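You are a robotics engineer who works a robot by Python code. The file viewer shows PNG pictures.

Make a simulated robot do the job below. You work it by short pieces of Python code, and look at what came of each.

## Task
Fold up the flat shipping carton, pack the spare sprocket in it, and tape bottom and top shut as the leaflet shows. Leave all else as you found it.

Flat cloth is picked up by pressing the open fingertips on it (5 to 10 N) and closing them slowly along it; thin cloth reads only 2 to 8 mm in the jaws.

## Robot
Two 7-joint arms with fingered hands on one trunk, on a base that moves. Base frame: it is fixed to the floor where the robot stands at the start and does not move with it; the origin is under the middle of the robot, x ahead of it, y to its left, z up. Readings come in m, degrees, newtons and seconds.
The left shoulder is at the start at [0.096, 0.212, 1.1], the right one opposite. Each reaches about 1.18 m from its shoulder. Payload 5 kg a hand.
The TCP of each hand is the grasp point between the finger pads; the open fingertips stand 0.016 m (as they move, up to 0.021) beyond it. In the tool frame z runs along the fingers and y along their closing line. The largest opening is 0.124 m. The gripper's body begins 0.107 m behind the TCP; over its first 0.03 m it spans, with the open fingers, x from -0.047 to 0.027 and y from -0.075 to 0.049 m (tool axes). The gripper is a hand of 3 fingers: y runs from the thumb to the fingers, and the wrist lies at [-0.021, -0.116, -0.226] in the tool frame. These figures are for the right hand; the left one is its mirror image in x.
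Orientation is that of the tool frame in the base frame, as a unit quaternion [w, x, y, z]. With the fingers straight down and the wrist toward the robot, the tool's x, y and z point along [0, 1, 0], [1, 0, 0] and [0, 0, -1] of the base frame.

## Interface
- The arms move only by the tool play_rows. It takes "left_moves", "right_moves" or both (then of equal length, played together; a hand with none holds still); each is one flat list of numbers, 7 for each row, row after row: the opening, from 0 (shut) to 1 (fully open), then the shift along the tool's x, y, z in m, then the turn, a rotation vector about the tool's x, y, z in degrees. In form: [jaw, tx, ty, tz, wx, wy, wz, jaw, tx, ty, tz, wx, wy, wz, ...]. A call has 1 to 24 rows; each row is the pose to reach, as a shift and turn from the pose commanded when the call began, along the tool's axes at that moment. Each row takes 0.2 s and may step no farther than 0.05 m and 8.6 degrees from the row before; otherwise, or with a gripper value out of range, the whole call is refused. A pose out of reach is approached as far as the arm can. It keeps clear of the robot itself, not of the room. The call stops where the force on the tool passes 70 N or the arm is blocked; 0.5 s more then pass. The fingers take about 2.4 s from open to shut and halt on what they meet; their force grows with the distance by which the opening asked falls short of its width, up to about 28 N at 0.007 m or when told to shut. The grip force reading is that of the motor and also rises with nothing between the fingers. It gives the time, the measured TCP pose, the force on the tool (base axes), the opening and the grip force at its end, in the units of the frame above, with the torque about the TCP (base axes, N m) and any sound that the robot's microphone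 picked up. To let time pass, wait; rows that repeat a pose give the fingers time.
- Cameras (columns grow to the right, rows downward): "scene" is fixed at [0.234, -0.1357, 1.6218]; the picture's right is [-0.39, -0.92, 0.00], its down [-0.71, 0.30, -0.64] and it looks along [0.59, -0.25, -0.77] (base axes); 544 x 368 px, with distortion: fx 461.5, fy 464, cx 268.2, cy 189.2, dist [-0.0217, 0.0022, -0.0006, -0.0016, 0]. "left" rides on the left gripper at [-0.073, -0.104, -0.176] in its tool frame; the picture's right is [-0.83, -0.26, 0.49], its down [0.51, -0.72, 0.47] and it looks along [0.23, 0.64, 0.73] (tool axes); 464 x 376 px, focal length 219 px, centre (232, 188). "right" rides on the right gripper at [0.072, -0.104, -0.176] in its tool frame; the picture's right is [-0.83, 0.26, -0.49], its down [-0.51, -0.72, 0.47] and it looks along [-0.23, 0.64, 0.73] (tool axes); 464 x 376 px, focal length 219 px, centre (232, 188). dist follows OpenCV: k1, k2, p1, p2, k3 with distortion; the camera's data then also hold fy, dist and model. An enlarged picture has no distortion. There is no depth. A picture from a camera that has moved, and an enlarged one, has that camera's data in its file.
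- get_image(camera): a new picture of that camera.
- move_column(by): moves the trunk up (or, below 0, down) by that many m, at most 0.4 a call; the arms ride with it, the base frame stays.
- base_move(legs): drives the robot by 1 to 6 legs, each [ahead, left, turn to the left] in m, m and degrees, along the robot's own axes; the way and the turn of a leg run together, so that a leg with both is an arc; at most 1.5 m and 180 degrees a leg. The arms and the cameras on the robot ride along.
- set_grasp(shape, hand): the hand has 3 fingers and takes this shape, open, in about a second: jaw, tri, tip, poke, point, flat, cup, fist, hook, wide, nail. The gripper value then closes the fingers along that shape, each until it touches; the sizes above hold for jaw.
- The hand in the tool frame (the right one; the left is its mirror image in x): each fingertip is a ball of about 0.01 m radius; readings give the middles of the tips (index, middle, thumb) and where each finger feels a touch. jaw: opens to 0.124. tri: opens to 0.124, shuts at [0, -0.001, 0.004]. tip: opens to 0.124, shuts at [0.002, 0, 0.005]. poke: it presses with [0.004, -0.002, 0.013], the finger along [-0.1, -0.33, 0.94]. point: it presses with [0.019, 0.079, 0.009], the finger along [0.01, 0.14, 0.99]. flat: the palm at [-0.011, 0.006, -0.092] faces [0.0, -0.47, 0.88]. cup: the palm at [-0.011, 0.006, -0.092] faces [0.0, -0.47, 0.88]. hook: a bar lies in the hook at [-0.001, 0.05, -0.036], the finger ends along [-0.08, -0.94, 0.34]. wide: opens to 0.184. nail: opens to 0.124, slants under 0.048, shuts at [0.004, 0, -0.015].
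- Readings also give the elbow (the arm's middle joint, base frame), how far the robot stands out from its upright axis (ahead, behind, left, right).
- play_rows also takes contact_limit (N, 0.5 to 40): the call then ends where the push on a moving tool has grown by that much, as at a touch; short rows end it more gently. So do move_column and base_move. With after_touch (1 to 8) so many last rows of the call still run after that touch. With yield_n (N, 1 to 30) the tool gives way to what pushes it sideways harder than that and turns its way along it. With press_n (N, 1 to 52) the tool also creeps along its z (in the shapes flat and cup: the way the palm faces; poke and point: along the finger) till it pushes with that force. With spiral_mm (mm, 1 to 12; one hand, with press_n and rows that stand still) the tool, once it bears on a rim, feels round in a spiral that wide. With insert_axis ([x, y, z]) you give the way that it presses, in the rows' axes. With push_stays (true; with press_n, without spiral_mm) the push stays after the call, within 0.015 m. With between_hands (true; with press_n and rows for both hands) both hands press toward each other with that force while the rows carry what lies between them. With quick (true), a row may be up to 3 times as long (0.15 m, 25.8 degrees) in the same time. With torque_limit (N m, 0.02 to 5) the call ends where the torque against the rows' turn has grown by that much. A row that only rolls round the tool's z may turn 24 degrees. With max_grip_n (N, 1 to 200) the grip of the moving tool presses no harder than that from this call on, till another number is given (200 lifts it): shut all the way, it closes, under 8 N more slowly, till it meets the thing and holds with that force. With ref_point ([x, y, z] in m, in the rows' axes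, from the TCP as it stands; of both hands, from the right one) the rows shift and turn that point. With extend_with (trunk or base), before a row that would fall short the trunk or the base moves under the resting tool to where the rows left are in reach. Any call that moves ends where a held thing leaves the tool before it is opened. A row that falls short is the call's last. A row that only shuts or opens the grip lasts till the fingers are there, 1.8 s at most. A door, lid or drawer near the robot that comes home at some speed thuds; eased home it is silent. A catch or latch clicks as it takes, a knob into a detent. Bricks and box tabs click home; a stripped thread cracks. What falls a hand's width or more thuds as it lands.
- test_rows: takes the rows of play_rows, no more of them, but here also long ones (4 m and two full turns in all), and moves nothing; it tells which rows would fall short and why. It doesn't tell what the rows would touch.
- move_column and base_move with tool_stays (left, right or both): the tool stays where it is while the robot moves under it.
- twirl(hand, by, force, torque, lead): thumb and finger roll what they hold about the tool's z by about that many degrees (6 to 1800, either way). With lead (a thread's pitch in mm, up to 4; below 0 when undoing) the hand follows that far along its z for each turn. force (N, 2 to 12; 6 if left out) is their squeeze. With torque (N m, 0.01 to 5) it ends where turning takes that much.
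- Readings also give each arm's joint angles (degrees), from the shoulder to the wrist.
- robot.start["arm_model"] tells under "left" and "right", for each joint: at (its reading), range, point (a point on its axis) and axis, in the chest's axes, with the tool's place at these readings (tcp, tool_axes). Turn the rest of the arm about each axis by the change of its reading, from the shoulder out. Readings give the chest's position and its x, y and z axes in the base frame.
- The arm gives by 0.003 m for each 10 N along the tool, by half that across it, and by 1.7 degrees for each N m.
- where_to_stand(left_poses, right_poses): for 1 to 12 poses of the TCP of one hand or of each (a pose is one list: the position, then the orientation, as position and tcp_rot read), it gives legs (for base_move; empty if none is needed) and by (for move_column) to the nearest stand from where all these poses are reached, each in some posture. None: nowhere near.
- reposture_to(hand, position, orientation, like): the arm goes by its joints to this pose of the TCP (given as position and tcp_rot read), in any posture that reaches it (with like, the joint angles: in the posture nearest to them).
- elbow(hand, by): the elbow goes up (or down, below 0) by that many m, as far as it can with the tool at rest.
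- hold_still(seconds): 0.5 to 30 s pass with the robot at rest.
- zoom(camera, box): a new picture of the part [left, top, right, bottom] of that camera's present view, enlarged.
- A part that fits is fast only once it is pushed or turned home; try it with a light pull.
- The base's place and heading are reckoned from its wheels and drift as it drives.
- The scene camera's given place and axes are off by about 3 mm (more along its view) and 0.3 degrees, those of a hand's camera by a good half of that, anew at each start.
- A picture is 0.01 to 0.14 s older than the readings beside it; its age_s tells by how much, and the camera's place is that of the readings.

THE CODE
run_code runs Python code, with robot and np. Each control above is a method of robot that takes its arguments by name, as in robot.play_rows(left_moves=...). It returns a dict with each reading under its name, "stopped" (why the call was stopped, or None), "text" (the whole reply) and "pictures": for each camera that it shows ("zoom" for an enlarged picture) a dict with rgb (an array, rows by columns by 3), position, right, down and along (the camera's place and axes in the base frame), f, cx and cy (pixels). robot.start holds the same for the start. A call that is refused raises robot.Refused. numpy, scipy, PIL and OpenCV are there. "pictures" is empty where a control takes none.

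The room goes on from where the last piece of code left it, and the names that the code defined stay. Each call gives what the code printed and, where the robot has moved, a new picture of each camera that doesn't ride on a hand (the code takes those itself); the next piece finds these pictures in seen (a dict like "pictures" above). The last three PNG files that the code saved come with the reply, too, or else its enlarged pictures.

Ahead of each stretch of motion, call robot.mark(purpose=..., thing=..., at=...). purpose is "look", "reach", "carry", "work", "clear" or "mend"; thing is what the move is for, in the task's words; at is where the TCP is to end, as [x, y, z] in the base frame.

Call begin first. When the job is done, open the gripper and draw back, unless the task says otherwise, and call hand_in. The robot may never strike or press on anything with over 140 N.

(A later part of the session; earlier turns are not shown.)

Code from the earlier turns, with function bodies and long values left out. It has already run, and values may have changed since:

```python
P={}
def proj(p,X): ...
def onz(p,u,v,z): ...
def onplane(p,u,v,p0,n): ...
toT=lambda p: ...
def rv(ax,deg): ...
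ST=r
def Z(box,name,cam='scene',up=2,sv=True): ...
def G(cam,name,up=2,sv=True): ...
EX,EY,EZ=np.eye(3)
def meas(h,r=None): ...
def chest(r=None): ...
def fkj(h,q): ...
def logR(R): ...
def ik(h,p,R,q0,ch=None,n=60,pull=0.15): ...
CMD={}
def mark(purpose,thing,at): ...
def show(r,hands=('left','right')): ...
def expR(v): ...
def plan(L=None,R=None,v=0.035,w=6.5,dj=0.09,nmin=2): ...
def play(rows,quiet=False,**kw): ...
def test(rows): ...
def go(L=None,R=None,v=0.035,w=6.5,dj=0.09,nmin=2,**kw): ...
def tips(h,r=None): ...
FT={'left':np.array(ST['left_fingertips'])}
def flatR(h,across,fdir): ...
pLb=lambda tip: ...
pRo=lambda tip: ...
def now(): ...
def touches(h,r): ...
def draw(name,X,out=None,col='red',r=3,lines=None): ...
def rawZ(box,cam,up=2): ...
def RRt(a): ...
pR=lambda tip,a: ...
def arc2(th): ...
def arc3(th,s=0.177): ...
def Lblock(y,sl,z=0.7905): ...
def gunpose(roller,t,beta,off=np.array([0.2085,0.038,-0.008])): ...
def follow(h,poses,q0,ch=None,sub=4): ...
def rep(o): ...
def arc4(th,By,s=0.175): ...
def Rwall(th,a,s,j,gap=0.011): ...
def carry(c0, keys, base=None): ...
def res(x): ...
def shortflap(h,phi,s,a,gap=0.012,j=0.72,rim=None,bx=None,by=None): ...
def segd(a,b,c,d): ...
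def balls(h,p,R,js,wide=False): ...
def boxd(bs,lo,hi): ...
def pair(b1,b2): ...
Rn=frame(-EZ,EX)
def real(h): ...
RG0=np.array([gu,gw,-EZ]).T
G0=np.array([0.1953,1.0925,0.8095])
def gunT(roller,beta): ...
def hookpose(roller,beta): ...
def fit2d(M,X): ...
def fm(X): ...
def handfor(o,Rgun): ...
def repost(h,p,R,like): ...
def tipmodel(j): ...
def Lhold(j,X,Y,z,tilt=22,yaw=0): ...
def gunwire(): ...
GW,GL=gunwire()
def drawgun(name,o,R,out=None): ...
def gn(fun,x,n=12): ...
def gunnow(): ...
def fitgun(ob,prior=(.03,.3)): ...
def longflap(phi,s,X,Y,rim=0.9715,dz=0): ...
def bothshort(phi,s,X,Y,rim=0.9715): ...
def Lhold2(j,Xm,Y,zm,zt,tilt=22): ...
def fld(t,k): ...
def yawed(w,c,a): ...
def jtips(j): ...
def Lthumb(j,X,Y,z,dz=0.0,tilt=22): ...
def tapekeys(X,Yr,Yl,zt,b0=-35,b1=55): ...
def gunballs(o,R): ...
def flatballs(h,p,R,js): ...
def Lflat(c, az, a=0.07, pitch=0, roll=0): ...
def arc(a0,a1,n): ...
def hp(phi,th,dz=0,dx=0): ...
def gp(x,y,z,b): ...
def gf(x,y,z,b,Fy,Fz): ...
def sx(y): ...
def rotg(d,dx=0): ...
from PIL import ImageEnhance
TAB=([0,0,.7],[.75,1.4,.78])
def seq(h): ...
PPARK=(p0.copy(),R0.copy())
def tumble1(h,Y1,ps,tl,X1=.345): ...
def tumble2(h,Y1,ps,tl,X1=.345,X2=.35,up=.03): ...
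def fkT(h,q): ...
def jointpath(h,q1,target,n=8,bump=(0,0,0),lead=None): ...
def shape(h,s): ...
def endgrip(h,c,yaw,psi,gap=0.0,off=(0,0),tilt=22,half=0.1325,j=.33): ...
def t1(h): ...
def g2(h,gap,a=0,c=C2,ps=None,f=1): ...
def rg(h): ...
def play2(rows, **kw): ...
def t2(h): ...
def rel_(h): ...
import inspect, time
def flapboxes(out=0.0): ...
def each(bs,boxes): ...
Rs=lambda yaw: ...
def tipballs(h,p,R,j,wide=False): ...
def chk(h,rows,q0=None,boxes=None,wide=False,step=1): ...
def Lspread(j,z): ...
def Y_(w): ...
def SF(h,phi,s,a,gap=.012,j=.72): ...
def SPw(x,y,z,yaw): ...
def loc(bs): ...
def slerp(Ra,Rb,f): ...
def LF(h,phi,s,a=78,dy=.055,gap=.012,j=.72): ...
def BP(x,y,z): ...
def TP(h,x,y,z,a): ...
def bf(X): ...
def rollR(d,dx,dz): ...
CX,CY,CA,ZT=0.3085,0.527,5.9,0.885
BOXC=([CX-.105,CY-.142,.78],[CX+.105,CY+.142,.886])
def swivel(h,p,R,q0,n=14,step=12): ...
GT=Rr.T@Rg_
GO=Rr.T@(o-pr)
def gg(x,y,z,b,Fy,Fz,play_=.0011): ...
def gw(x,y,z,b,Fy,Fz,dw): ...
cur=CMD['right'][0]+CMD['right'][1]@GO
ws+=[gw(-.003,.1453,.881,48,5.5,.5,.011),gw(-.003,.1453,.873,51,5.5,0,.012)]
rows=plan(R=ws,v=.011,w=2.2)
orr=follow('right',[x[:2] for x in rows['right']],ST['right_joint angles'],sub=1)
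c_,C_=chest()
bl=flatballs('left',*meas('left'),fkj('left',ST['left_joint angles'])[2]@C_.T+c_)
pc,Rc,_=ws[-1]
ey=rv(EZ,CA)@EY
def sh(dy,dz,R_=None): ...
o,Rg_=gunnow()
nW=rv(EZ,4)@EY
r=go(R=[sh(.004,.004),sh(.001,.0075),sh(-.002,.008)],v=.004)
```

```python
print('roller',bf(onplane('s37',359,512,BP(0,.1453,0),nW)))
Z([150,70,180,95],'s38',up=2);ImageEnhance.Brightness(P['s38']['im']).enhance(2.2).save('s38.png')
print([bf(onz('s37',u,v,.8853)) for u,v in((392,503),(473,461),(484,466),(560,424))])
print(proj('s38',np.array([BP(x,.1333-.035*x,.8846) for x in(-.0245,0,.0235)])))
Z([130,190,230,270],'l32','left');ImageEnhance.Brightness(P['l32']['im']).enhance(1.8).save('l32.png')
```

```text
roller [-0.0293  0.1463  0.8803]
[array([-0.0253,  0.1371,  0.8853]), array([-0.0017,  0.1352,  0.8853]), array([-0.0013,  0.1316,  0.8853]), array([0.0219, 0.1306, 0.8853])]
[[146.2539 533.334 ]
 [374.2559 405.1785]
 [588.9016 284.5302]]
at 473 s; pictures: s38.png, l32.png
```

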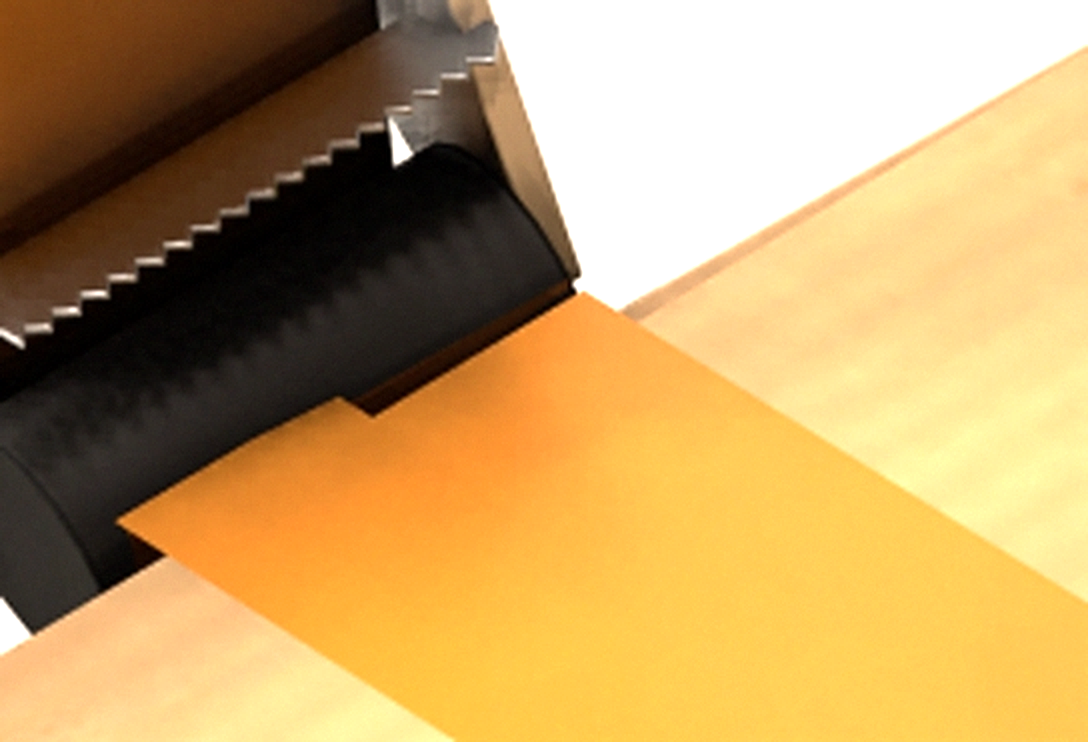

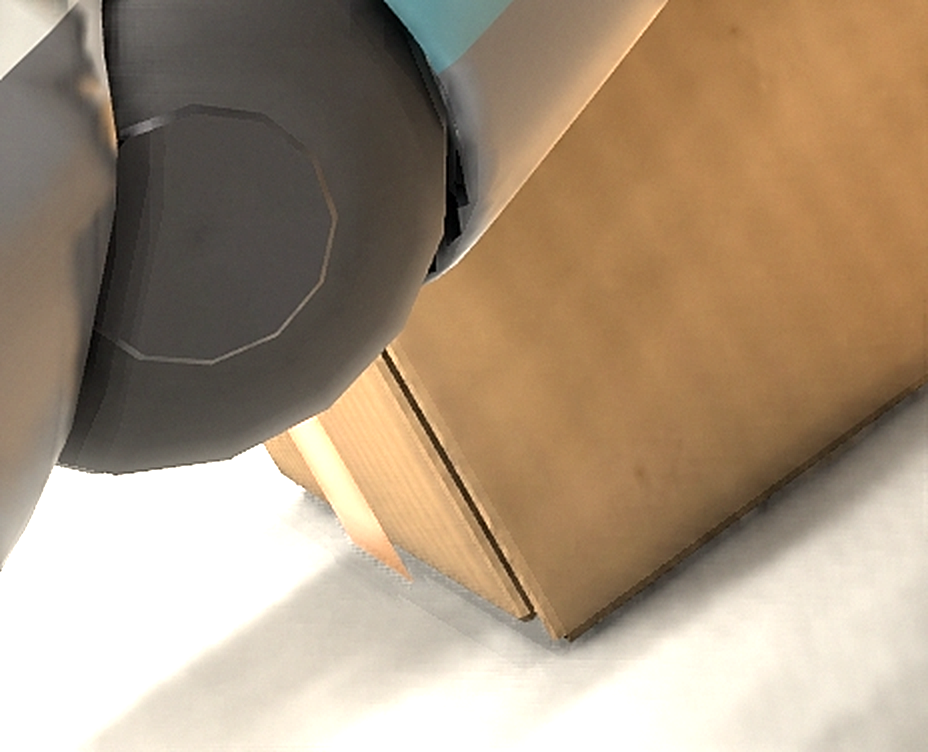

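```python
G('left','l33');Z([100,0,200,100],'s39',up=2);h0=gunnow()[0]
r=go(R=[sh(-.003,.001),sh(-.0033,-.0285)],v=.006);show(r,['left']);print(bf(gunnow()[0]),bf(gunnow()[0])-bf(h0))
G('left','l34');Z([100,10,200,110],'s40',up=2);o,Rg_=gunnow();drawgun('l34',o,Rg_,'l34');drawgun('s40',o,Rg_,'a1')
```

```text
t 474.7 stopped: None {'left_touch': [[-0.0158, 0.1125, -0.025], [0.0186, 0.0855, -0.0546], None], 'right_touch': [[0.0118, -0.0066, -0.0635], [-0.0136, -0.0052, -0.0711], [0.0276, -0.0067, -0.0831]], "right joints allow a turn about the tool's z of": [110.0, -360.0], 'heard': 'rip'}
  right [0.3152 0.8739 0.9773] dev [-1.1  2.4 -7.5] [ 0.8 -0.3 -0. ] F [-0.5  3.3 -3.7] M [ 1.12 -0.11 -0.08] w 0.0019 g 28.2 q [ 58   0 -59  92 -18 -59 118]
t 474.7 stopped: None {'left_touch': [[-0.0158, 0.1125, -0.025], [0.0186, 0.0855, -0.0546], None], 'right_touch': [[0.0118, -0.0066, -0.0635], [-0.0136, -0.0052, -0.0711], [0.0276, -0.0067, -0.0831]], "right joints allow a turn about the tool's z of": [110.0, -360.0], 'heard': 'rip'}
  left [0.1699 0.6074 0.7882] dev [ 1.  -0.1  4.6] [-0.  -1.9  0.1] F [-0.9 -1.1 17.5] M [-0.01 -0.65  0.06] w 0.1193 g 0.1 q [ 24  38 -38 110 -12 -10  49]
[-0.0036  0.1343  0.8474] [-0.0007 -0.001  -0.0369]
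at 475 s; pictures: scene, s40.png, l34.png, a1.png
```

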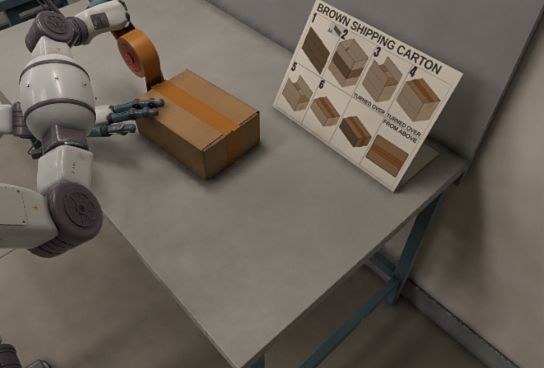

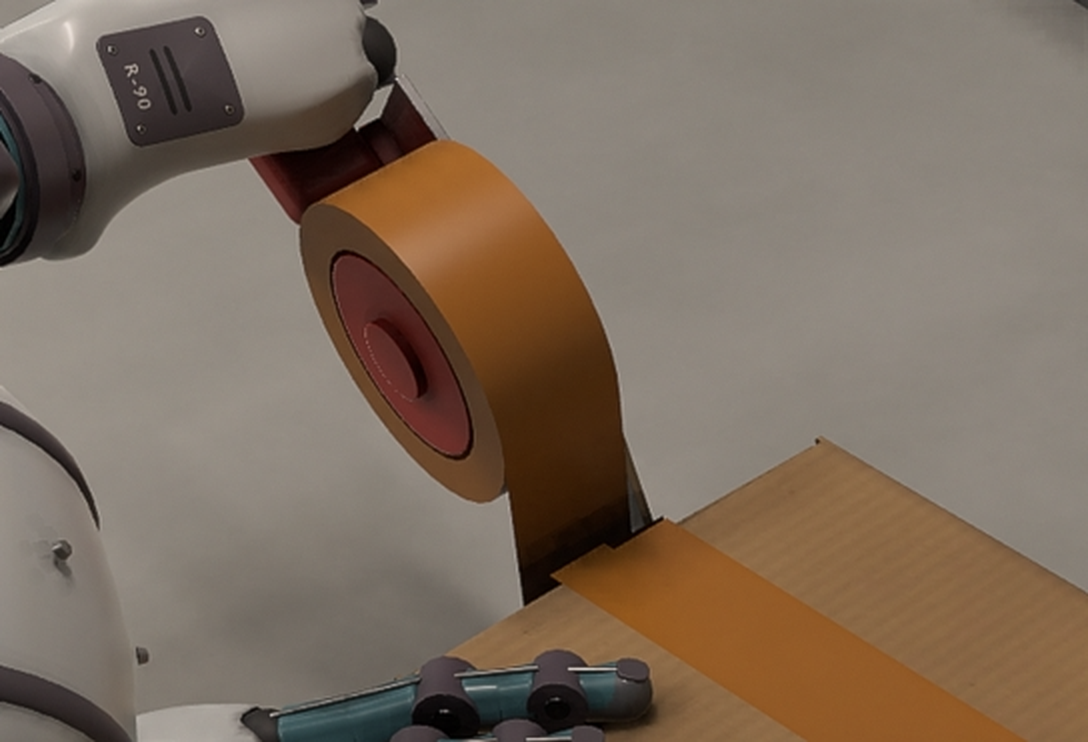

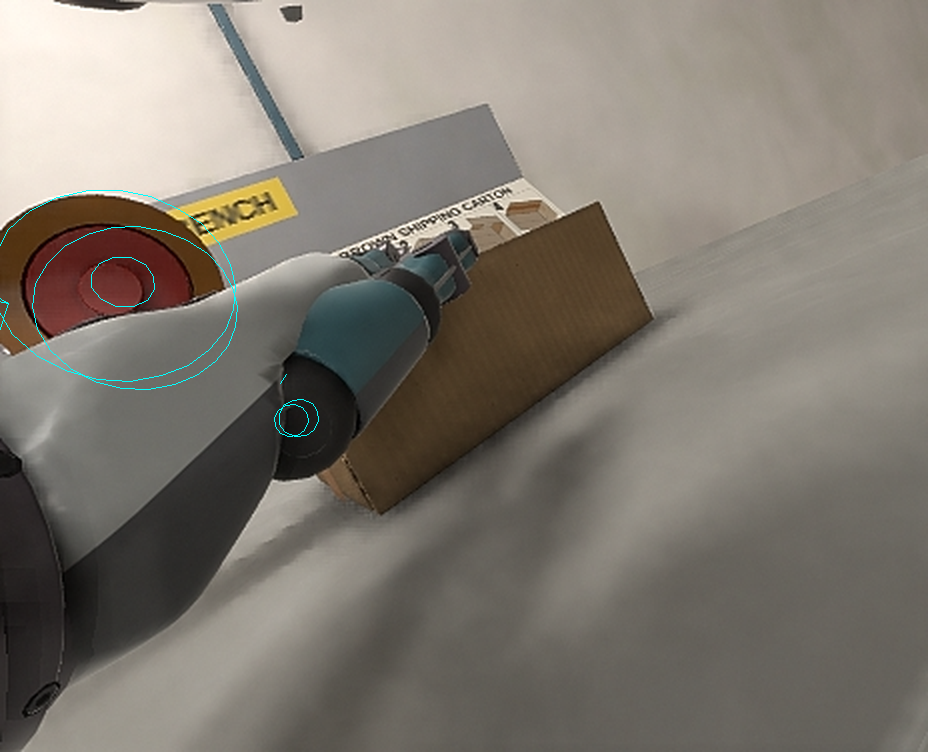

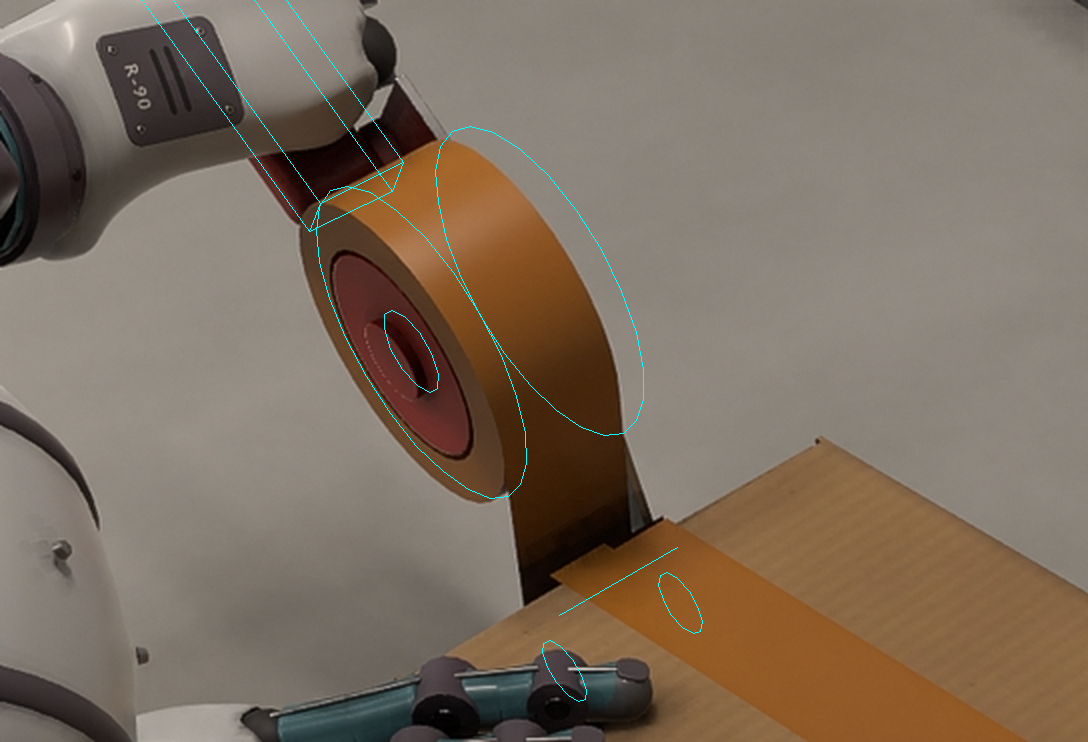

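```python
p1,R1=CMD['right'];pm,Rm=meas('right');roller=BP(-.002,.1455,.841);rc=p1+R1@(Rm.T@(roller-pm));ax=rv(EZ,4.2)@EX
def tilt(d,dy=0,dz=0): Q=rv(ax,d);return (rc+Q@(p1-rc)+dy*ey+[0,0,dz],Q@R1,0.)
r=go(R=[tilt(1,-.0025,.0015)],v=.002)
mark('work','tape, cut with the blade',tilt(15,-.005,.004)[0])
r=go(R=[tilt(7,-.003,.002),tilt(15,-.0055,.0045)],v=.01,w=2.2);show(r,['left']);print(bf(gunnow()[0]))
Z([100,10,200,110],'s40',up=2);G('left','l34')
```

```text
t 476.1 stopped: None {'left_touch': [None, [0.0174, 0.0834, -0.0504], None], 'right_touch': [[0.0121, -0.0073, -0.0633], [-0.0132, -0.0052, -0.0707], [0.0277, -0.007, -0.0834]], "right joints allow a turn about the tool's z of": [110.0, -360.0]}
  right [0.3148 0.8692 0.9835] dev [-2.   2.5 -6.3] [ 0.9 -0.4 -0.1] F [-0.7  3.7 -4.1] M [ 1.2  -0.16 -0.08] w 0.0019 g 27.8 q [ 58   1 -58  92 -18 -59 118]
t 478.2 stopped: None {'left_touch': [[-0.0158, 0.1119, -0.0268], [0.0157, 0.0962, -0.0438], None], 'right_touch': [[0.0118, -0.0073, -0.0633], [-0.0133, -0.005, -0.0701], [0.0277, -0.0082, -0.0846]], "right joints allow a turn about the tool's z of": [120.0, -330.0], 'heard': 'snap'}
  right [0.3179 0.8285 1.0326] dev [-2.   3.8 -4.4] [ 1.1 -0.   0.5] F [ 0.2  5.6 -2.7] M [ 1.22 -0.04 -0.13] w 0.0018 g 28.0 q [ 56   5 -52  99 -13 -54 124]
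t 478.2 stopped: None {'left_touch': [[-0.0158, 0.1119, -0.0268], [0.0157, 0.0962, -0.0438], None], 'right_touch': [[0.0118, -0.0073, -0.0633], [-0.0133, -0.005, -0.0701], [0.0277, -0.0082, -0.0846]], "right joints allow a turn about the tool's z of": [120.0, -330.0], 'heard': 'snap'}
  left [0.1694 0.6086 0.7876] dev [0.5 1.1 4. ] [-0.3 -1.8  0.1] F [-0.6 -0.1 13.3] M [-0.28 -0.72  0.01] w 0.0 g 0.0 q [ 24  38 -38 110 -12 -10  49]
[-0.0031  0.1301  0.8516]
at 478 s; pictures: scene, s40.png, l34.png
```

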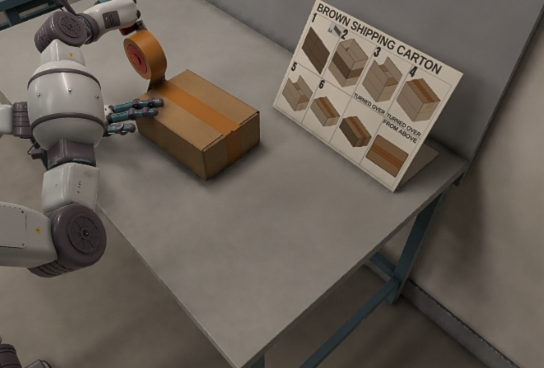

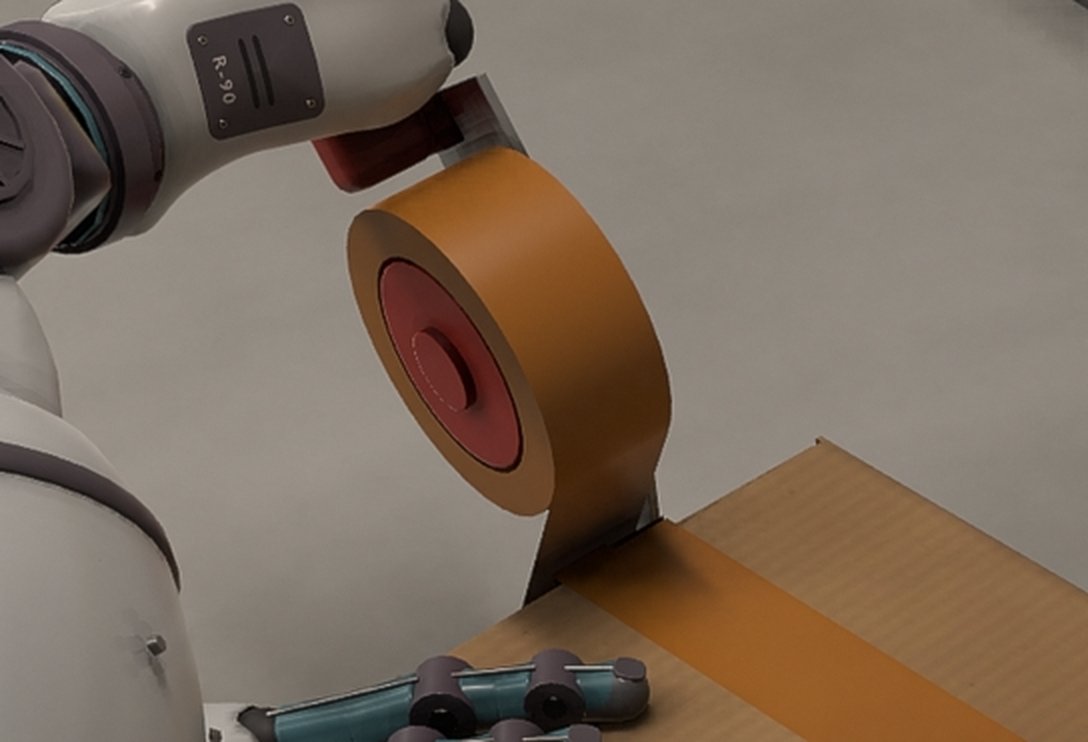

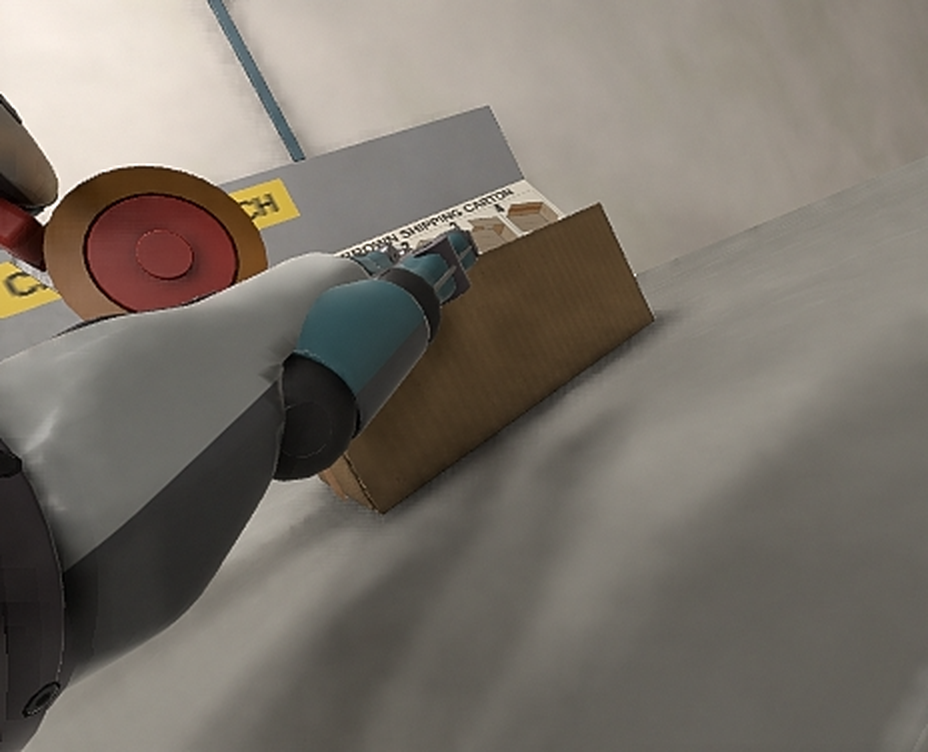

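```python
GTu,GOu=GT.copy(),GO.copy()
GTl=np.array([[-0.9213,-0.3448,0.1797],[0.3106,-0.3747,0.8735],[-0.2338,0.8606,0.4524]]);U_,_,V_=np.linalg.svd(GTl);GTl=U_@V_;GOl=np.array([-0.2193,0.057,-0.1037])
def handl(o,Rg): R_=Rg@GTl.T;return (np.array(o)-R_@GOl,R_)
HOV=0.085;hR=handl(G0+[0,0,HOV],RG0);print(hR[0],np.degrees(logR(hR[1]@CMD['right'][1].T)))
hubc=G0+RG0@np.array([-.1044,-.0599,0]);print(hubc)
def RL(yaw,tilt): return rv(EZ,yaw)@rv(EX,-tilt)@Rn
hL=(hubc+[0,0,HOV+.008],RL(2,25))
q=np.array(ST['right_joint angles']);o=follow('right',[meas('right'),(hR[0]+[0,0,.1],slerp(meas('right')[1],hR[1],.6)),hR],q,sub=8);rep(o)
q0_=ik('right',*hR,o[-1][0],pull=0)[0]
for oo in swivel('right',*hR,q0_,n=5): rep(oo)
ql,e,m,js=ik('left',*hL,[45,45,-40,110,20,-50,30]);print(ql.round(0),e,m,js[3],js[5])
bl=balls('left',*hL,js)+tipballs('left',*hL,1.);br=balls('right',*hR,o[-1][3]);print(pair(bl,br),boxd(br,*BOXC),boxd(br,*TAB))
```

```text
[0.2739 0.8589 0.858 ] [ 87.9107  55.1137 -86.6697]
[0.1553 0.979  0.8095]
     [ 53.   2. -49.  99. -13. -52. 119.] err 0.000 m 25 elb [-0.13  0.36  0.91] wr [0.11 0.69 1.08]
     [ 35. -23. -37.  88. -43. -76. 172.] err 0.131 m 0 elb [-0.27  0.56  0.89] wr [0.06 0.82 1.04]
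     [ 36. -23. -10.  83. -42. -88. 172.] err 0.545 m 0 elb [-0.25  0.55  0.89] wr [0.17 0.65 0.96]
     [ 36. -23. -10.  83. -43. -88. 172.] err 0.546 m 0 elb [-0.25  0.55  0.89] wr [0.18 0.65 0.96]
     [ 36. -23. -10.  83. -43. -88. 172.] err 0.546 m 0 elb [-0.25  0.55  0.89] wr [0.18 0.65 0.96]
[ 22.  82. -22. 112.  74. -31.  38.] 2.482534153247273e-16 31.516978436192517 [-0.3556  1.2538  1.2255] [0.0356 1.0895 1.0978]
0.05294517614696088 0.017319558471793173 0.03160024279128606
at 478 s; pictures: none, as the robot has not moved
```

```python
def RGy(A): u=np.array([np.cos(np.radians(A)),np.sin(np.radians(A)),0]);return np.array([u,np.cross(u,EZ),-EZ]).T
HB=np.array([-.1044,-.0599,0])
def Rhand(hub,A): Rg=RGy(A);return handl(np.array(hub)-Rg@HB,Rg)
def Lgrip(hub,A,th,tilt): return (np.array(hub)+[0,0,.008],RL(A-th,tilt))
t0=time.time();q=np.array(ST['right_joint angles']);res=[]
for hub in [(.15,.93,.9),(.2,.85,.92),(.2,.75,1.0),(.1,.7,1.0),(.2,.6,1.02),(.1,.55,1.0),(.25,.9,.9)]:
    for A in (110,130,150,170):
        hR=Rhand(hub,A);o=follow('right',[meas('right'),hR],q,sub=6)[-1]
        if o[1]>.002 or o[2]<6: print(hub,A,'no',o[0].round(0));continue
        br=balls('right',*hR,o[3]);s=''
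        for th in (90,125):
            hL=Lgrip(hub,A,th,25);ql,e,m,js=ik('left',*hL,[45,45,-40,110,20,-50,30]);bl=balls('left',*hL,js)+tipballs('left',*hL,1.)
            s+=' | th%d e%.3f m%d clr%d'%(th,e,m,1000*pair(bl,br))
        print(hub,A,o[0].round(0),'m%d'%o[2],'tcp',hR[0].round(2),'elb',o[3][3].round(2),'box%d'%(1000*boxd(br,*BOXC)),s)
print(time.time()-t0)
```

```text
(0.15, 0.93, 0.9) 110 no [ 37. -23. -11.  85. -34. -87. 172.]
(0.15, 0.93, 0.9) 130 no [ 44. -23. -15.  76. -17. -85. 172.]
(0.15, 0.93, 0.9) 150 no [ 54. -23. -25.  64.   5. -82. 172.]
(0.15, 0.93, 0.9) 170 no [ 71. -19. -50.  52.  41. -74. 172.]
(0.2, 0.85, 0.92) 110 no [ 43. -23.  -5.  86. -30. -88. 172.]
(0.2, 0.85, 0.92) 130 no [ 50. -23. -10.  76. -12. -87. 172.]
(0.2, 0.85, 0.92) 150 no [ 58. -23. -21.  66.  10. -85. 172.]
(0.2, 0.85, 0.92) 170 no [ 72. -13. -46.  55.  44. -78. 167.]
(0.2, 0.75, 1.0) 110 no [ 47. -23.  -3.  96. -25. -98. 172.]
(0.2, 0.75, 1.0) 130 no [ 52. -23.  -7.  89.  -8. -99. 172.]
(0.2, 0.75, 1.0) 150 no [ 59. -16. -19.  81.  16. -99. 172.]
(0.2, 0.75, 1.0) 170 no [ 70.  -6. -39.  72.  45. -92. 168.]
(0.1, 0.7, 1.0) 110 no [  35.  -23.   -9.  114.  -24. -104.  172.]
(0.1, 0.7, 1.0) 130 no [  40.  -23.  -11.  108.   -8. -107.  172.]
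(0.1, 0.7, 1.0) 150 no [  47.  -14.  -20.  101.   14. -108.  172.]
(0.1, 0.7, 1.0) 170 no [  58.   -2.  -34.   95.   40. -103.  172.]
(0.2, 0.6, 1.02) 110 no [  49.  -23.    5.  104.  -17. -105.  172.]
(0.2, 0.6, 1.02) 130 no [  53.  -15.   -3.   97.    4. -107.  172.]
(0.2, 0.6, 1.02) 150 no [  58.   -4.  -16.   90.   27. -106.  170.]
(0.2, 0.6, 1.02) 170 [ 67.   7. -33.  84.  51. -99. 165.] m6 tcp [0.35 0.67 0.98] elb [-0.04  0.32  1.  ] box51  | th90 e0.000 m0 clr-4 | th125 e0.000 m4 clr25
(0.1, 0.55, 1.0) 110 no [  38.  -23.    4.  120.  -13. -110.  172.]
(0.1, 0.55, 1.0) 130 no [  42.  -11.   -3.  114.    7. -113.  171.]
(0.1, 0.55, 1.0) 150 no [  47.   -0.  -13.  108.   28. -112.  170.]
(0.1, 0.55, 1.0) 170 no [  56.   13.  -30.  103.   51. -104.  169.]
(0.25, 0.9, 0.9) 110 no [ 51. -23.   1.  73. -32. -82. 172.]
(0.25, 0.9, 0.9) 130 no [ 58. -23.  -5.  60. -13. -78. 172.]
(0.25, 0.9, 0.9) 150 no [ 70. -23. -25.  43.  17. -72. 172.]
(0.25, 0.9, 0.9) 170 no [ 86. -23. -52.  19.  58. -63. 156.]
4.423547029495239
at 478 s; pictures: none, as the robot has not moved
```

```python
p0,R0=PPARK;p1,R1=CMD['right'];pl,Rl=CMD['left']
YAW=3;Rup=gunT(0,0);RPk=R0@GTu.T;oPk=p0+R0@GOu;dG=logR(RPk@Rup.T);print(oPk)
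wr=[(p1+.022*ey+[0,0,.002],R1,0.),(p1+.035*ey+[0,0,.04],R1,0.),gp(.288,.665,.935,27),gp(.285,.55,.955,14),gp(.27,.39,.955,2)]
wr+=[(*handfor(o_,expR(f*dG)@Rup),0.) for o_,f in(([.215,.275,.935],.35),([.155,.21,.895],.75))]+[(p0+[0,0,.04],R0,0.)]
RLf=RL(-25,8);pLf=np.array([.10,1.20,1.06]);az=-40+CA
wl=[(pl+[0,0,.003],Rl,1.),(pl+[-.004,.002,.03],Rl,1.),(*Lflat([.17,.66,.94],az,0,-8,-4),1.),(*Lflat([.15,.80,.975],-32,0,0,0),1.),(*Lflat([.165,.96,1.03],-29,0,12,0),1.),(pLf+[-.005,-.07,-.03],slerp(Lflat([0,0,0],-29,0,12,0)[1],RLf,.75),1.),(pLf,RLf,1.),(pLf,RLf,1.)]
rowsI=plan(L=wl,R=wr,v=.042,w=6.5);print(len(rowsI['left']))
ol=follow('left',[x[:2] for x in rowsI['left']],ST['left_joint angles'],sub=1);orr=follow('right',[x[:2] for x in rowsI['right']],ST['right_joint angles'],sub=1)
for x,y,a,b in list(zip(rowsI['left'],rowsI['right'],ol,orr))[::2]:
    bl=flatballs('left',x[0],x[1],a[3]);g=[(v,0) for v in GW@(y[1]@GTu).T+y[0]+y[1]@GOu];br=balls('right',y[0],y[1],b[3])
    print('L',a[0].round(0),'m%d'%a[2],int(1000*boxd(bl,*TAB)),'R',b[0].round(0),'e%.3f'%b[1],int(1000*boxd(br,*TAB)),'gun',int(1000*boxd(loc(g),[CX-.093,CY-.134,.78],[CX+.093,CY+.134,.886])) if (Qc:=rv(EZ,-CA)) is not None else 0,int(1000*boxd(g,*TAB)),'pair',int(1000*pair(bl,br+g[::4])))
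r=test(rowsI)
```

```text
[0.1151 0.18   0.8081]
40
L [ 25.  39. -40. 110. -10. -11.  49.] m33 29 R [ 54.   2. -50.  98. -14. -54. 120.] e0.000 116 gun 0 67 pair 51
L [ 27.  42. -40. 116.  -7. -16.  50.] m28 69 R [ 59.   0. -51.  99. -12. -59. 122.] e0.000 118 gun 21 114 pair 72
L [ 20.  53. -36. 125.  -5. -18.  52.] m19 112 R [ 58.   2. -48. 103.  -9. -59. 124.] e0.000 117 gun 33 137 pair 58
L [ 13.  64. -29. 130.  -3. -18.  56.] m14 143 R [ 56.   4. -42. 108.  -4. -57. 123.] e0.000 115 gun 45 151 pair 86
L [  1.  74. -16. 132.  -3. -16.  62.] m12 166 R [ 52.   8. -33. 114.   4. -55. 119.] e0.000 121 gun 55 161 pair 180
L [-31.  82.  18. 131.   4. -12.  62.] m12 188 R [ 48.  12. -24. 117.  14. -52. 116.] e0.000 136 gun 57 163 pair 285
L [-36.  73.  35. 129.  71. -21.  -3.] m15 212 R [ 44.  16. -16. 120.  25. -50. 112.] e0.000 157 gun 58 164 pair 293
L [-20.  62.  36. 126.  81. -43. -16.] m18 232 R [ 40.  19.  -8. 120.  36. -47. 108.] e0.000 174 gun 57 163 pair 293
L [-13.  59.  37. 122.  84. -54. -19.] m21 242 R [ 37.  17.   1. 120.  39. -50. 111.] e0.000 173 gun 56 157 pair 293
L [ -9.  60.  38. 118.  86. -60. -20.] m25 249 R [ 36.  15.   9. 120.  39. -54. 116.] e0.000 170 gun 65 148 pair 293
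L [ -7.  62.  37. 115.  88. -63. -20.] m29 254 R [ 35.  12.  16. 118.  38. -58. 122.] e0.000 165 gun 83 138 pair 293
L [ -6.  65.  37. 111.  91. -65. -20.] m33 257 R [ 36.  10.  22. 115.  36. -62. 128.] e0.000 158 gun 100 132 pair 293
L [ -5.  68.  37. 108.  93. -67. -20.] m36 260 R [ 38.   6.  27. 113.  32. -67. 134.] e0.000 151 gun 110 131 pair 293
L [ -5.  69.  37. 105.  95. -69. -22.] m38 266 R [ 38.   3.  33. 112.  29. -72. 140.] e0.000 146 gun 115 115 pair 293
L [ -5.  70.  38. 102.  96. -70. -23.] m41 272 R [ 37.   1.  39. 112.  27. -76. 145.] e0.000 138 gun 127 87 pair 293
L [ -5.  72.  38. 100.  98. -71. -24.] m43 277 R [ 36.  -2.  45. 112.  25. -81. 149.] e0.000 89 gun 147 60 pair 293
L [ -5.  73.  38.  98.  99. -72. -25.] m42 280 R [ 38.  -4.  51. 110.  22. -86. 153.] e0.000 41 gun 165 43 pair 293
L [ -5.  74.  38.  97.  99. -73. -25.] m42 280 R [ 45.  -7.  58. 107.  14. -92. 153.] e0.000 14 gun 176 42 pair 293
L [ -5.  74.  38.  97.  99. -73. -25.] m42 280 R [ 47.  -3.  58. 100.   9. -98. 145.] e0.000 8 gun 200 33 pair 293
L [ -5.  74.  38.  97.  99. -73. -25.] m42 280 R [  51.   -0.   57.   94.    2. -102.  137.] e0.000 15 gun 219 34 pair 293
test 40 rows: every row is in reach
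left fingertips at the last pose, as now bent (base frame): [[1.66, -0.007, 1.092], [1.69, -0.022, 1.082], [1.635, 0.045, 1.125]]
right fingertips at the last pose, as now bent (base frame): [[0.514, -0.366, 0.844], [0.536, -0.355, 0.852], [0.473, -0.344, 0.77]]
at 478 s; pictures: scene
```

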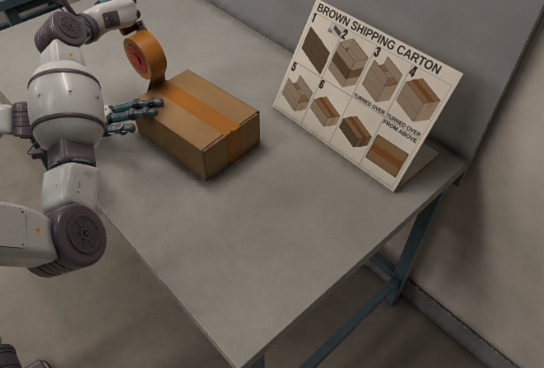

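```python
wr=[(p1+.022*ey+[0,0,.002],R1,0.),(p1+.035*ey+[0,0,.04],R1,0.),gp(.288,.665,.935,27),gp(.285,.55,.955,14),gp(.27,.39,.955,2)]
wr+=[(*handfor(o_,expR(f*dG)@Rup),0.) for o_,f in(([.215,.265,.935],.35),([.15,.19,.90],.75))]+[(p0+[0,0,.04],R0,0.)]
wl=[(pl+[0,0,.003],Rl,1.),(pl+[-.002,.001,.028],Rl,1.),(*Lflat([.228,.585,.925],az,0,-8,-4),1.),(*Lflat([.232,.63,.94],-33,0,2,0),1.),(*Lflat([.24,.78,.985],-30,0,14,0),1.),(*Lflat([.235,.98,1.05],-27,0,22,0),1.),(pLf+[0,-.03,-.02],slerp(Lflat([0,0,0],-27,0,22,0)[1],RLf,.75),1.),(pLf,RLf,1.)]
rowsI=plan(L=wl,R=wr,v=.045,w=7.5);print(len(rowsI['left']))
ol=follow('left',[x[:2] for x in rowsI['left']],ST['left_joint angles'],sub=1);orr=follow('right',[x[:2] for x in rowsI['right']],ST['right_joint angles'],sub=1)
for x,y,a,b in list(zip(rowsI['left'],rowsI['right'],ol,orr))[::2]:
    bl=flatballs('left',x[0],x[1],a[3]);g=[(v,0) for v in GW@(y[1]@GTu).T+y[0]+y[1]@GOu];br=balls('right',y[0],y[1],b[3])
    print('L',a[0].round(0),'m%d'%a[2],int(1000*boxd(bl,*TAB)),'box',int(1000*boxd(loc([(v,.01) for v in FT['left']@x[1].T+x[0]]),[CX-.093,CY-.134,.78],[CX+.093,CY+.134,.886])),'R',b[0].round(0),int(1000*boxd(br,*TAB)),'gun',int(1000*boxd(loc(g),[CX-.093,CY-.134,.78],[CX+.093,CY+.134,.886])),int(1000*boxd(g,*TAB)),'pair',int(1000*pair(bl,br+g[::4])))
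r=test(rowsI)
```

```text
35
L [ 25.  39. -40. 110. -10. -11.  49.] m33 29 box -8 R [ 54.   2. -50.  98. -14. -54. 120.] 115 gun 0 67 pair 52
L [ 28.  43. -42. 116.  -7. -17.  49.] m28 72 box 25 R [ 59.   0. -51. 100. -12. -59. 122.] 117 gun 24 118 pair 72
L [ 33.  49. -45. 121.  -0. -26.  49.] m22 118 box 42 R [ 57.   4. -44. 107.  -6. -58. 123.] 115 gun 42 148 pair 33
L [ 37.  54. -48. 124.   6. -32.  47.] m19 136 box 48 R [ 53.   8. -35. 113.   2. -56. 120.] 119 gun 54 160 pair 4
L [ 42.  59. -50. 127.  14. -36.  45.] m17 147 box 57 R [ 48.  11. -26. 117.  12. -52. 116.] 132 gun 57 163 pair 72
L [ 46.  67. -50. 128.  26. -36.  42.] m15 165 box 83 R [ 44.  15. -17. 119.  23. -50. 112.] 154 gun 58 164 pair 193
L [ 51.  76. -51. 128.  40. -35.  36.] m16 185 box 135 R [ 41.  19.  -8. 120.  35. -47. 108.] 174 gun 57 163 pair 293
L [ 53.  83. -51. 127.  53. -33.  28.] m17 204 box 188 R [ 37.  17.   2. 120.  39. -50. 111.] 173 gun 56 156 pair 293
L [ 55.  88. -50. 124.  66. -31.  18.] m19 224 box 243 R [ 35.  14.  11. 119.  39. -55. 117.] 169 gun 70 146 pair 293
L [ 55.  93. -49. 122.  79. -31.   7.] m22 241 box 293 R [ 35.  12.  19. 117.  38. -59. 124.] 163 gun 95 135 pair 293
L [ 55.  96. -49. 119.  89. -32.  -2.] m25 252 box 337 R [ 37.   9.  25. 113.  35. -65. 131.] 155 gun 115 131 pair 293
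L [ 57.  98. -50. 115.  99. -33. -12.] m28 256 box 373 R [ 39.   5.  32. 112.  31. -71. 137.] 148 gun 126 124 pair 293
L [ 61. 100. -54. 112. 108. -35. -20.] m32 258 box 407 R [ 38.   2.  39. 111.  29. -76. 143.] 142 gun 144 95 pair 293
L [ 66. 101. -59. 108. 114. -39. -26.] m35 260 box 438 R [ 38.  -0.  47. 110.  27. -82. 147.] 96 gun 172 66 pair 293
L [ 72. 101. -64. 105. 117. -43. -30.] m39 261 box 466 R [ 40.  -3.  55. 108.  22. -89. 151.] 48 gun 193 48 pair 293
L [ 77. 100. -67. 101. 119. -47. -32.] m42 266 box 488 R [ 46.  -4.  60. 104.  13. -95. 150.] 22 gun 199 42 pair 293
L [ 81.  99. -68.  99. 119. -51. -33.] m44 275 box 508 R [  49.   -1.   58.   97.    6. -101.  141.] 16 gun 214 34 pair 293
L [ 83.  99. -70.  97. 119. -53. -33.] m44 280 box 517 R [  53.   -1.   59.   93.   -1. -102.  135.] 16 gun 221 35 pair 293
test 35 rows: every row is in reach
left fingertips at the last pose, as now bent (base frame): [[1.66, -0.007, 1.092], [1.69, -0.022, 1.082], [1.635, 0.045, 1.125]]
right fingertips at the last pose, as now bent (base frame): [[0.514, -0.366, 0.844], [0.536, -0.355, 0.852], [0.473, -0.344, 0.77]]
at 478 s; pictures: scene
```

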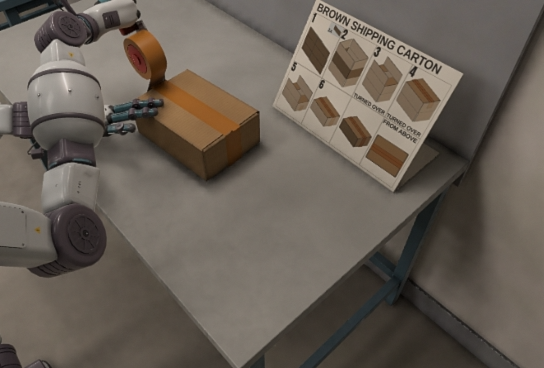

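```python
pLf=np.array([.12,1.22,.99])
wl=[(pl+[0,0,.003],Rl,1.),(pl+[-.002,.001,.026],Rl,1.),(*Lflat([.21,.59,.912],az,0,-11,-5),1.),(*Lflat([.205,.60,.914],-33,0,-7,-3),1.),(*Lflat([.235,.75,.945],-30,0,8,0),1.),(*Lflat([.245,.98,1.0],-27,0,20,0),1.),(pLf+[0,-.03,-.02],slerp(Lflat([0,0,0],-27,0,20,0)[1],RLf,.75),1.),(pLf,RLf,1.)]
rowsI=plan(L=wl,R=wr,v=.045,w=7.5);print(len(rowsI['left']))
ol=follow('left',[x[:2] for x in rowsI['left']],ST['left_joint angles'],sub=1);orr=follow('right',[x[:2] for x in rowsI['right']],ST['right_joint angles'],sub=1)
D=[]
for x,y,a,b in zip(rowsI['left'],rowsI['right'],ol,orr):
    bl=flatballs('left',x[0],x[1],a[3]);g=[(v,0) for v in GW@(y[1]@GTu).T+y[0]+y[1]@GOu];br=balls('right',y[0],y[1],b[3])
    D.append((int(1000*pair(bl,br+g[::4])),int(1000*boxd(bl,*TAB)),int(a[2])))
print(D);rt=test(rowsI)
if min(d[0] for d in D)>=35 and 'every row' in rt['text']:
    mark('carry','tape gun',wr[-1][0])
    r=play(rowsI);print(r['right_fingertips'],r.get('right_touch'))
    G('left','l35');G('right','r35');Z([190,200,390,368],'s41',up=2)
```

```text
35
[(52, 29, 33), (66, 42, 32), (73, 63, 29), (62, 78, 25), (48, 87, 24), (35, 92, 23), (33, 96, 22), (42, 100, 21), (60, 107, 20), (99, 118, 19), (157, 129, 18), (225, 138, 17), (292, 146, 17), (293, 153, 18), (293, 162, 18), (293, 171, 19), (293, 181, 20), (293, 190, 22), (293, 197, 23), (293, 202, 25), (293, 204, 27), (293, 203, 29), (293, 202, 32), (293, 201, 34), (293, 200, 36), (293, 199, 38), (293, 198, 41), (293, 197, 43), (293, 196, 42), (293, 195, 41), (293, 195, 40), (293, 199, 40), (293, 204, 40), (293, 209, 40), (293, 210, 40)]
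test 35 rows: every row is in reach
left fingertips at the last pose, as now bent (base frame): [[1.686, -0.019, 1.023], [1.716, -0.034, 1.012], [1.661, 0.033, 1.055]]
right fingertips at the last pose, as now bent (base frame): [[0.514, -0.366, 0.844], [0.536, -0.355, 0.852], [0.473, -0.344, 0.77]]
at 478 s; pictures: scene
```

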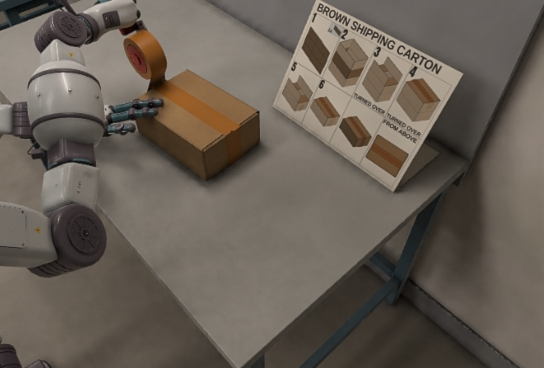

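```python
mark('carry','tape gun',wr[-1][0])
r=play({h:x[:17] for h,x in rowsI.items()})
G('left','l35');Z([120,50,280,190],'s41',up=2)
u_=proj('l35',BP(0,.1335,.835))/2;print(u_);Z([u_[0]-50,u_[1]-40,u_[0]+50,u_[1]+40],'l36','left')
```

```text
t 483.2 stopped: None {'right_touch': [[0.0116, -0.0071, -0.063], [-0.0115, -0.0046, -0.0727], [0.0268, -0.0094, -0.0838]], "left joints allow a turn about the tool's z of": [0.0, -140.0], "right joints allow a turn about the tool's z of": [140.0, -360.0]}
  left [0.1439 0.9094 0.927 ] dev [ 1.2 -0.7 -2.2] [ 0.4 -0.4  0.1] F [0.5 0.  0.6] M [-0.   -0.03 -0.02] w 0.0 g 0.1 q [ 51  85 -54 124  47 -24  31]
  right [0.3125 0.28   1.1738] dev [ 0.2  2.2 -1. ] [-0.7  0.1  0.3] F [ 0.  -0.2 -4.1] M [ 0.16 -0.33 -0.02] w 0.0017 g 28.0 q [ 34  40  -6 120  32 -38 148]
[303.8486 130.0978]
at 483 s; pictures: scene, l35.png, s41.png, l36.png
```

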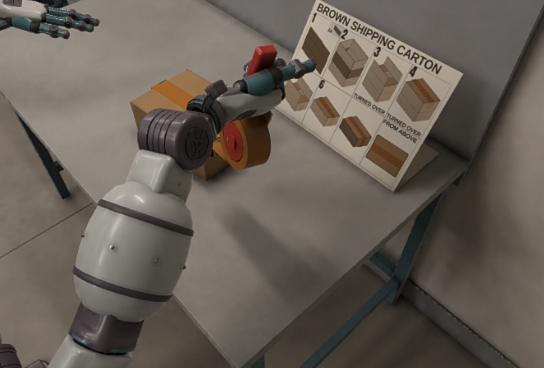

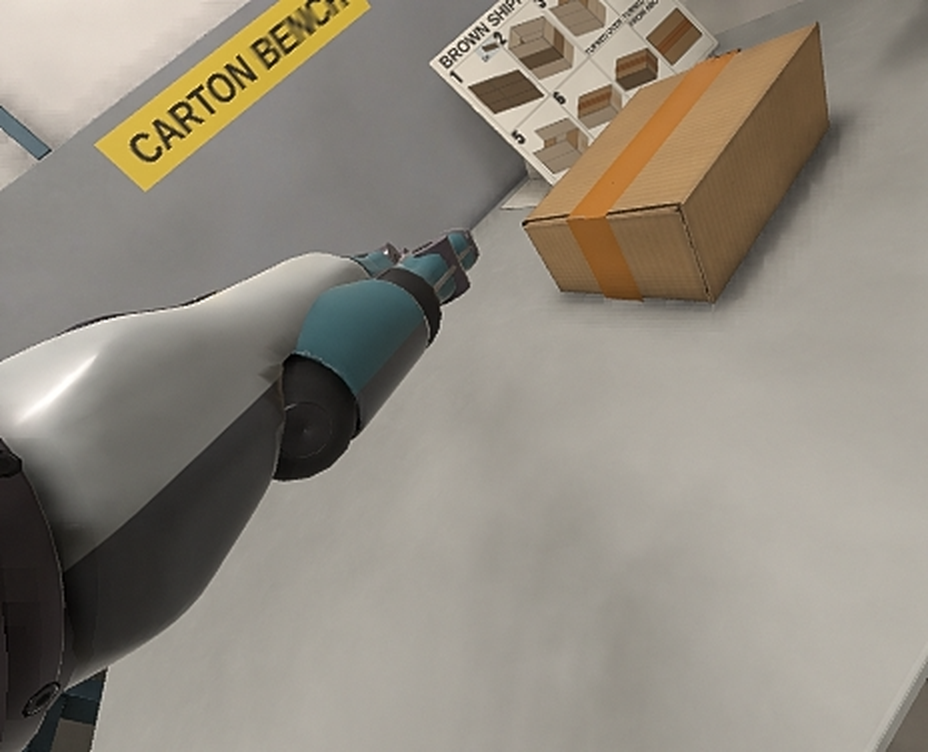

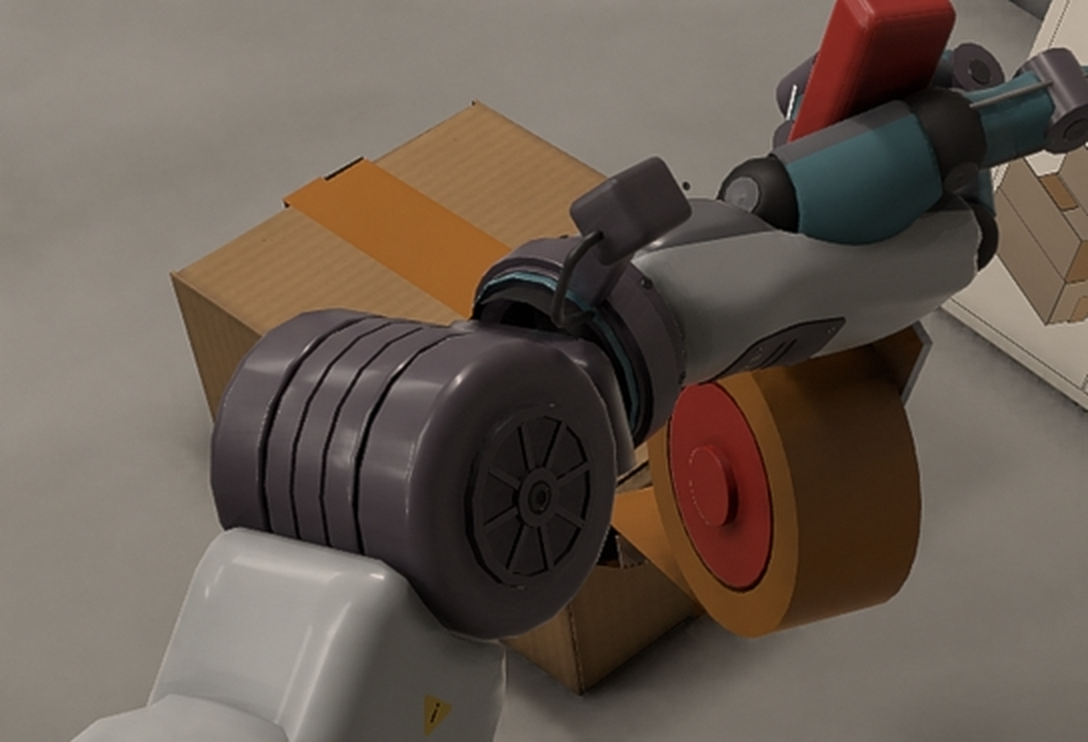

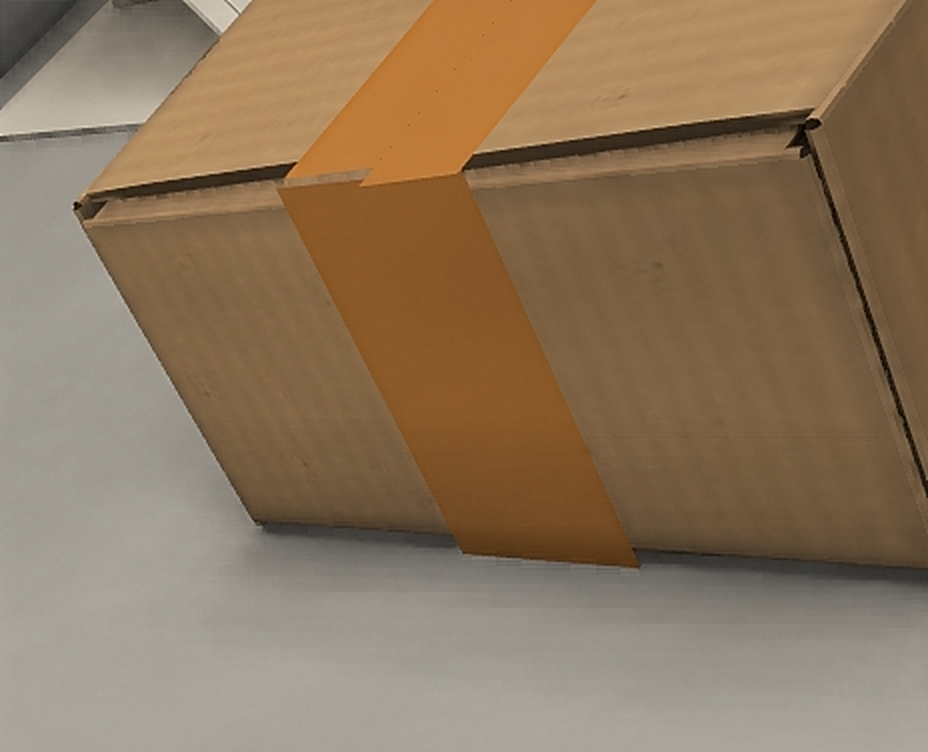

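```python
rest={h:x[17:] for h,x in rowsI.items()};rt=test(rest)
if 'every row' in rt['text']:
    r=play(rest);print(r['right_fingertips'],r.get('right_touch'),toT(ST['right_elbow']))
    G('right','r35');Z([190,200,390,368],'s41',up=2)
    pm,Rm=meas('right');drawgun('s41',pm+Rm@GOl,Rm@GTl,'a1');drawgun('r35',pm+Rm@GOl,Rm@GTl,'a2')
```

```text
test 18 rows: every row is in reach
left fingertips at the last pose, as now bent (base frame): [[1.687, -0.019, 1.022], [1.716, -0.034, 1.012], [1.661, 0.033, 1.055]]
right fingertips at the last pose, as now bent (base frame): [[0.514, -0.366, 0.844], [0.536, -0.352, 0.851], [0.472, -0.345, 0.771]]
t 487.5 stopped: None {'right_touch': [[0.012, -0.0069, -0.0637], [-0.0116, -0.0044, -0.073], [0.0261, -0.01, -0.0842]], "left joints allow a turn about the tool's z of": [140.0, -140.0], "right joints allow a turn about the tool's z of": [50.0, -270.0]}
  left [0.1179 1.2208 0.9909] dev [-2.1  0.8  0.9] [ 0.4 -0.2 -0.1] F [-0.2  0.7 -0.1] M [-0.   -0.04  0.01] w 0.0 g 0.0 q [ 58  96 -54  92 126 -46 -42]
  right [ 0.2026 -0.0547  0.8116] dev [ 1.1 -1.9  1.6] [-1.  -0.2  0.2] F [ 0.6 -0.1 -5.2] M [-0.44 -0.48  0.  ] w 0.0016 g 27.6 q [ 34  17  35  94  27 -96 161]
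[[0.0097, -0.0088, -0.0577], [-0.0153, -0.0058, -0.0672], [0.0628, 0.0596, -0.0523]] [[0.012, -0.0069, -0.0637], [-0.0116, -0.0044, -0.073], [0.0261, -0.01, -0.0842]] [-0.2763  0.2005  0.8678]
at 488 s; pictures: scene, s41.png, a1.png, a2.png
```

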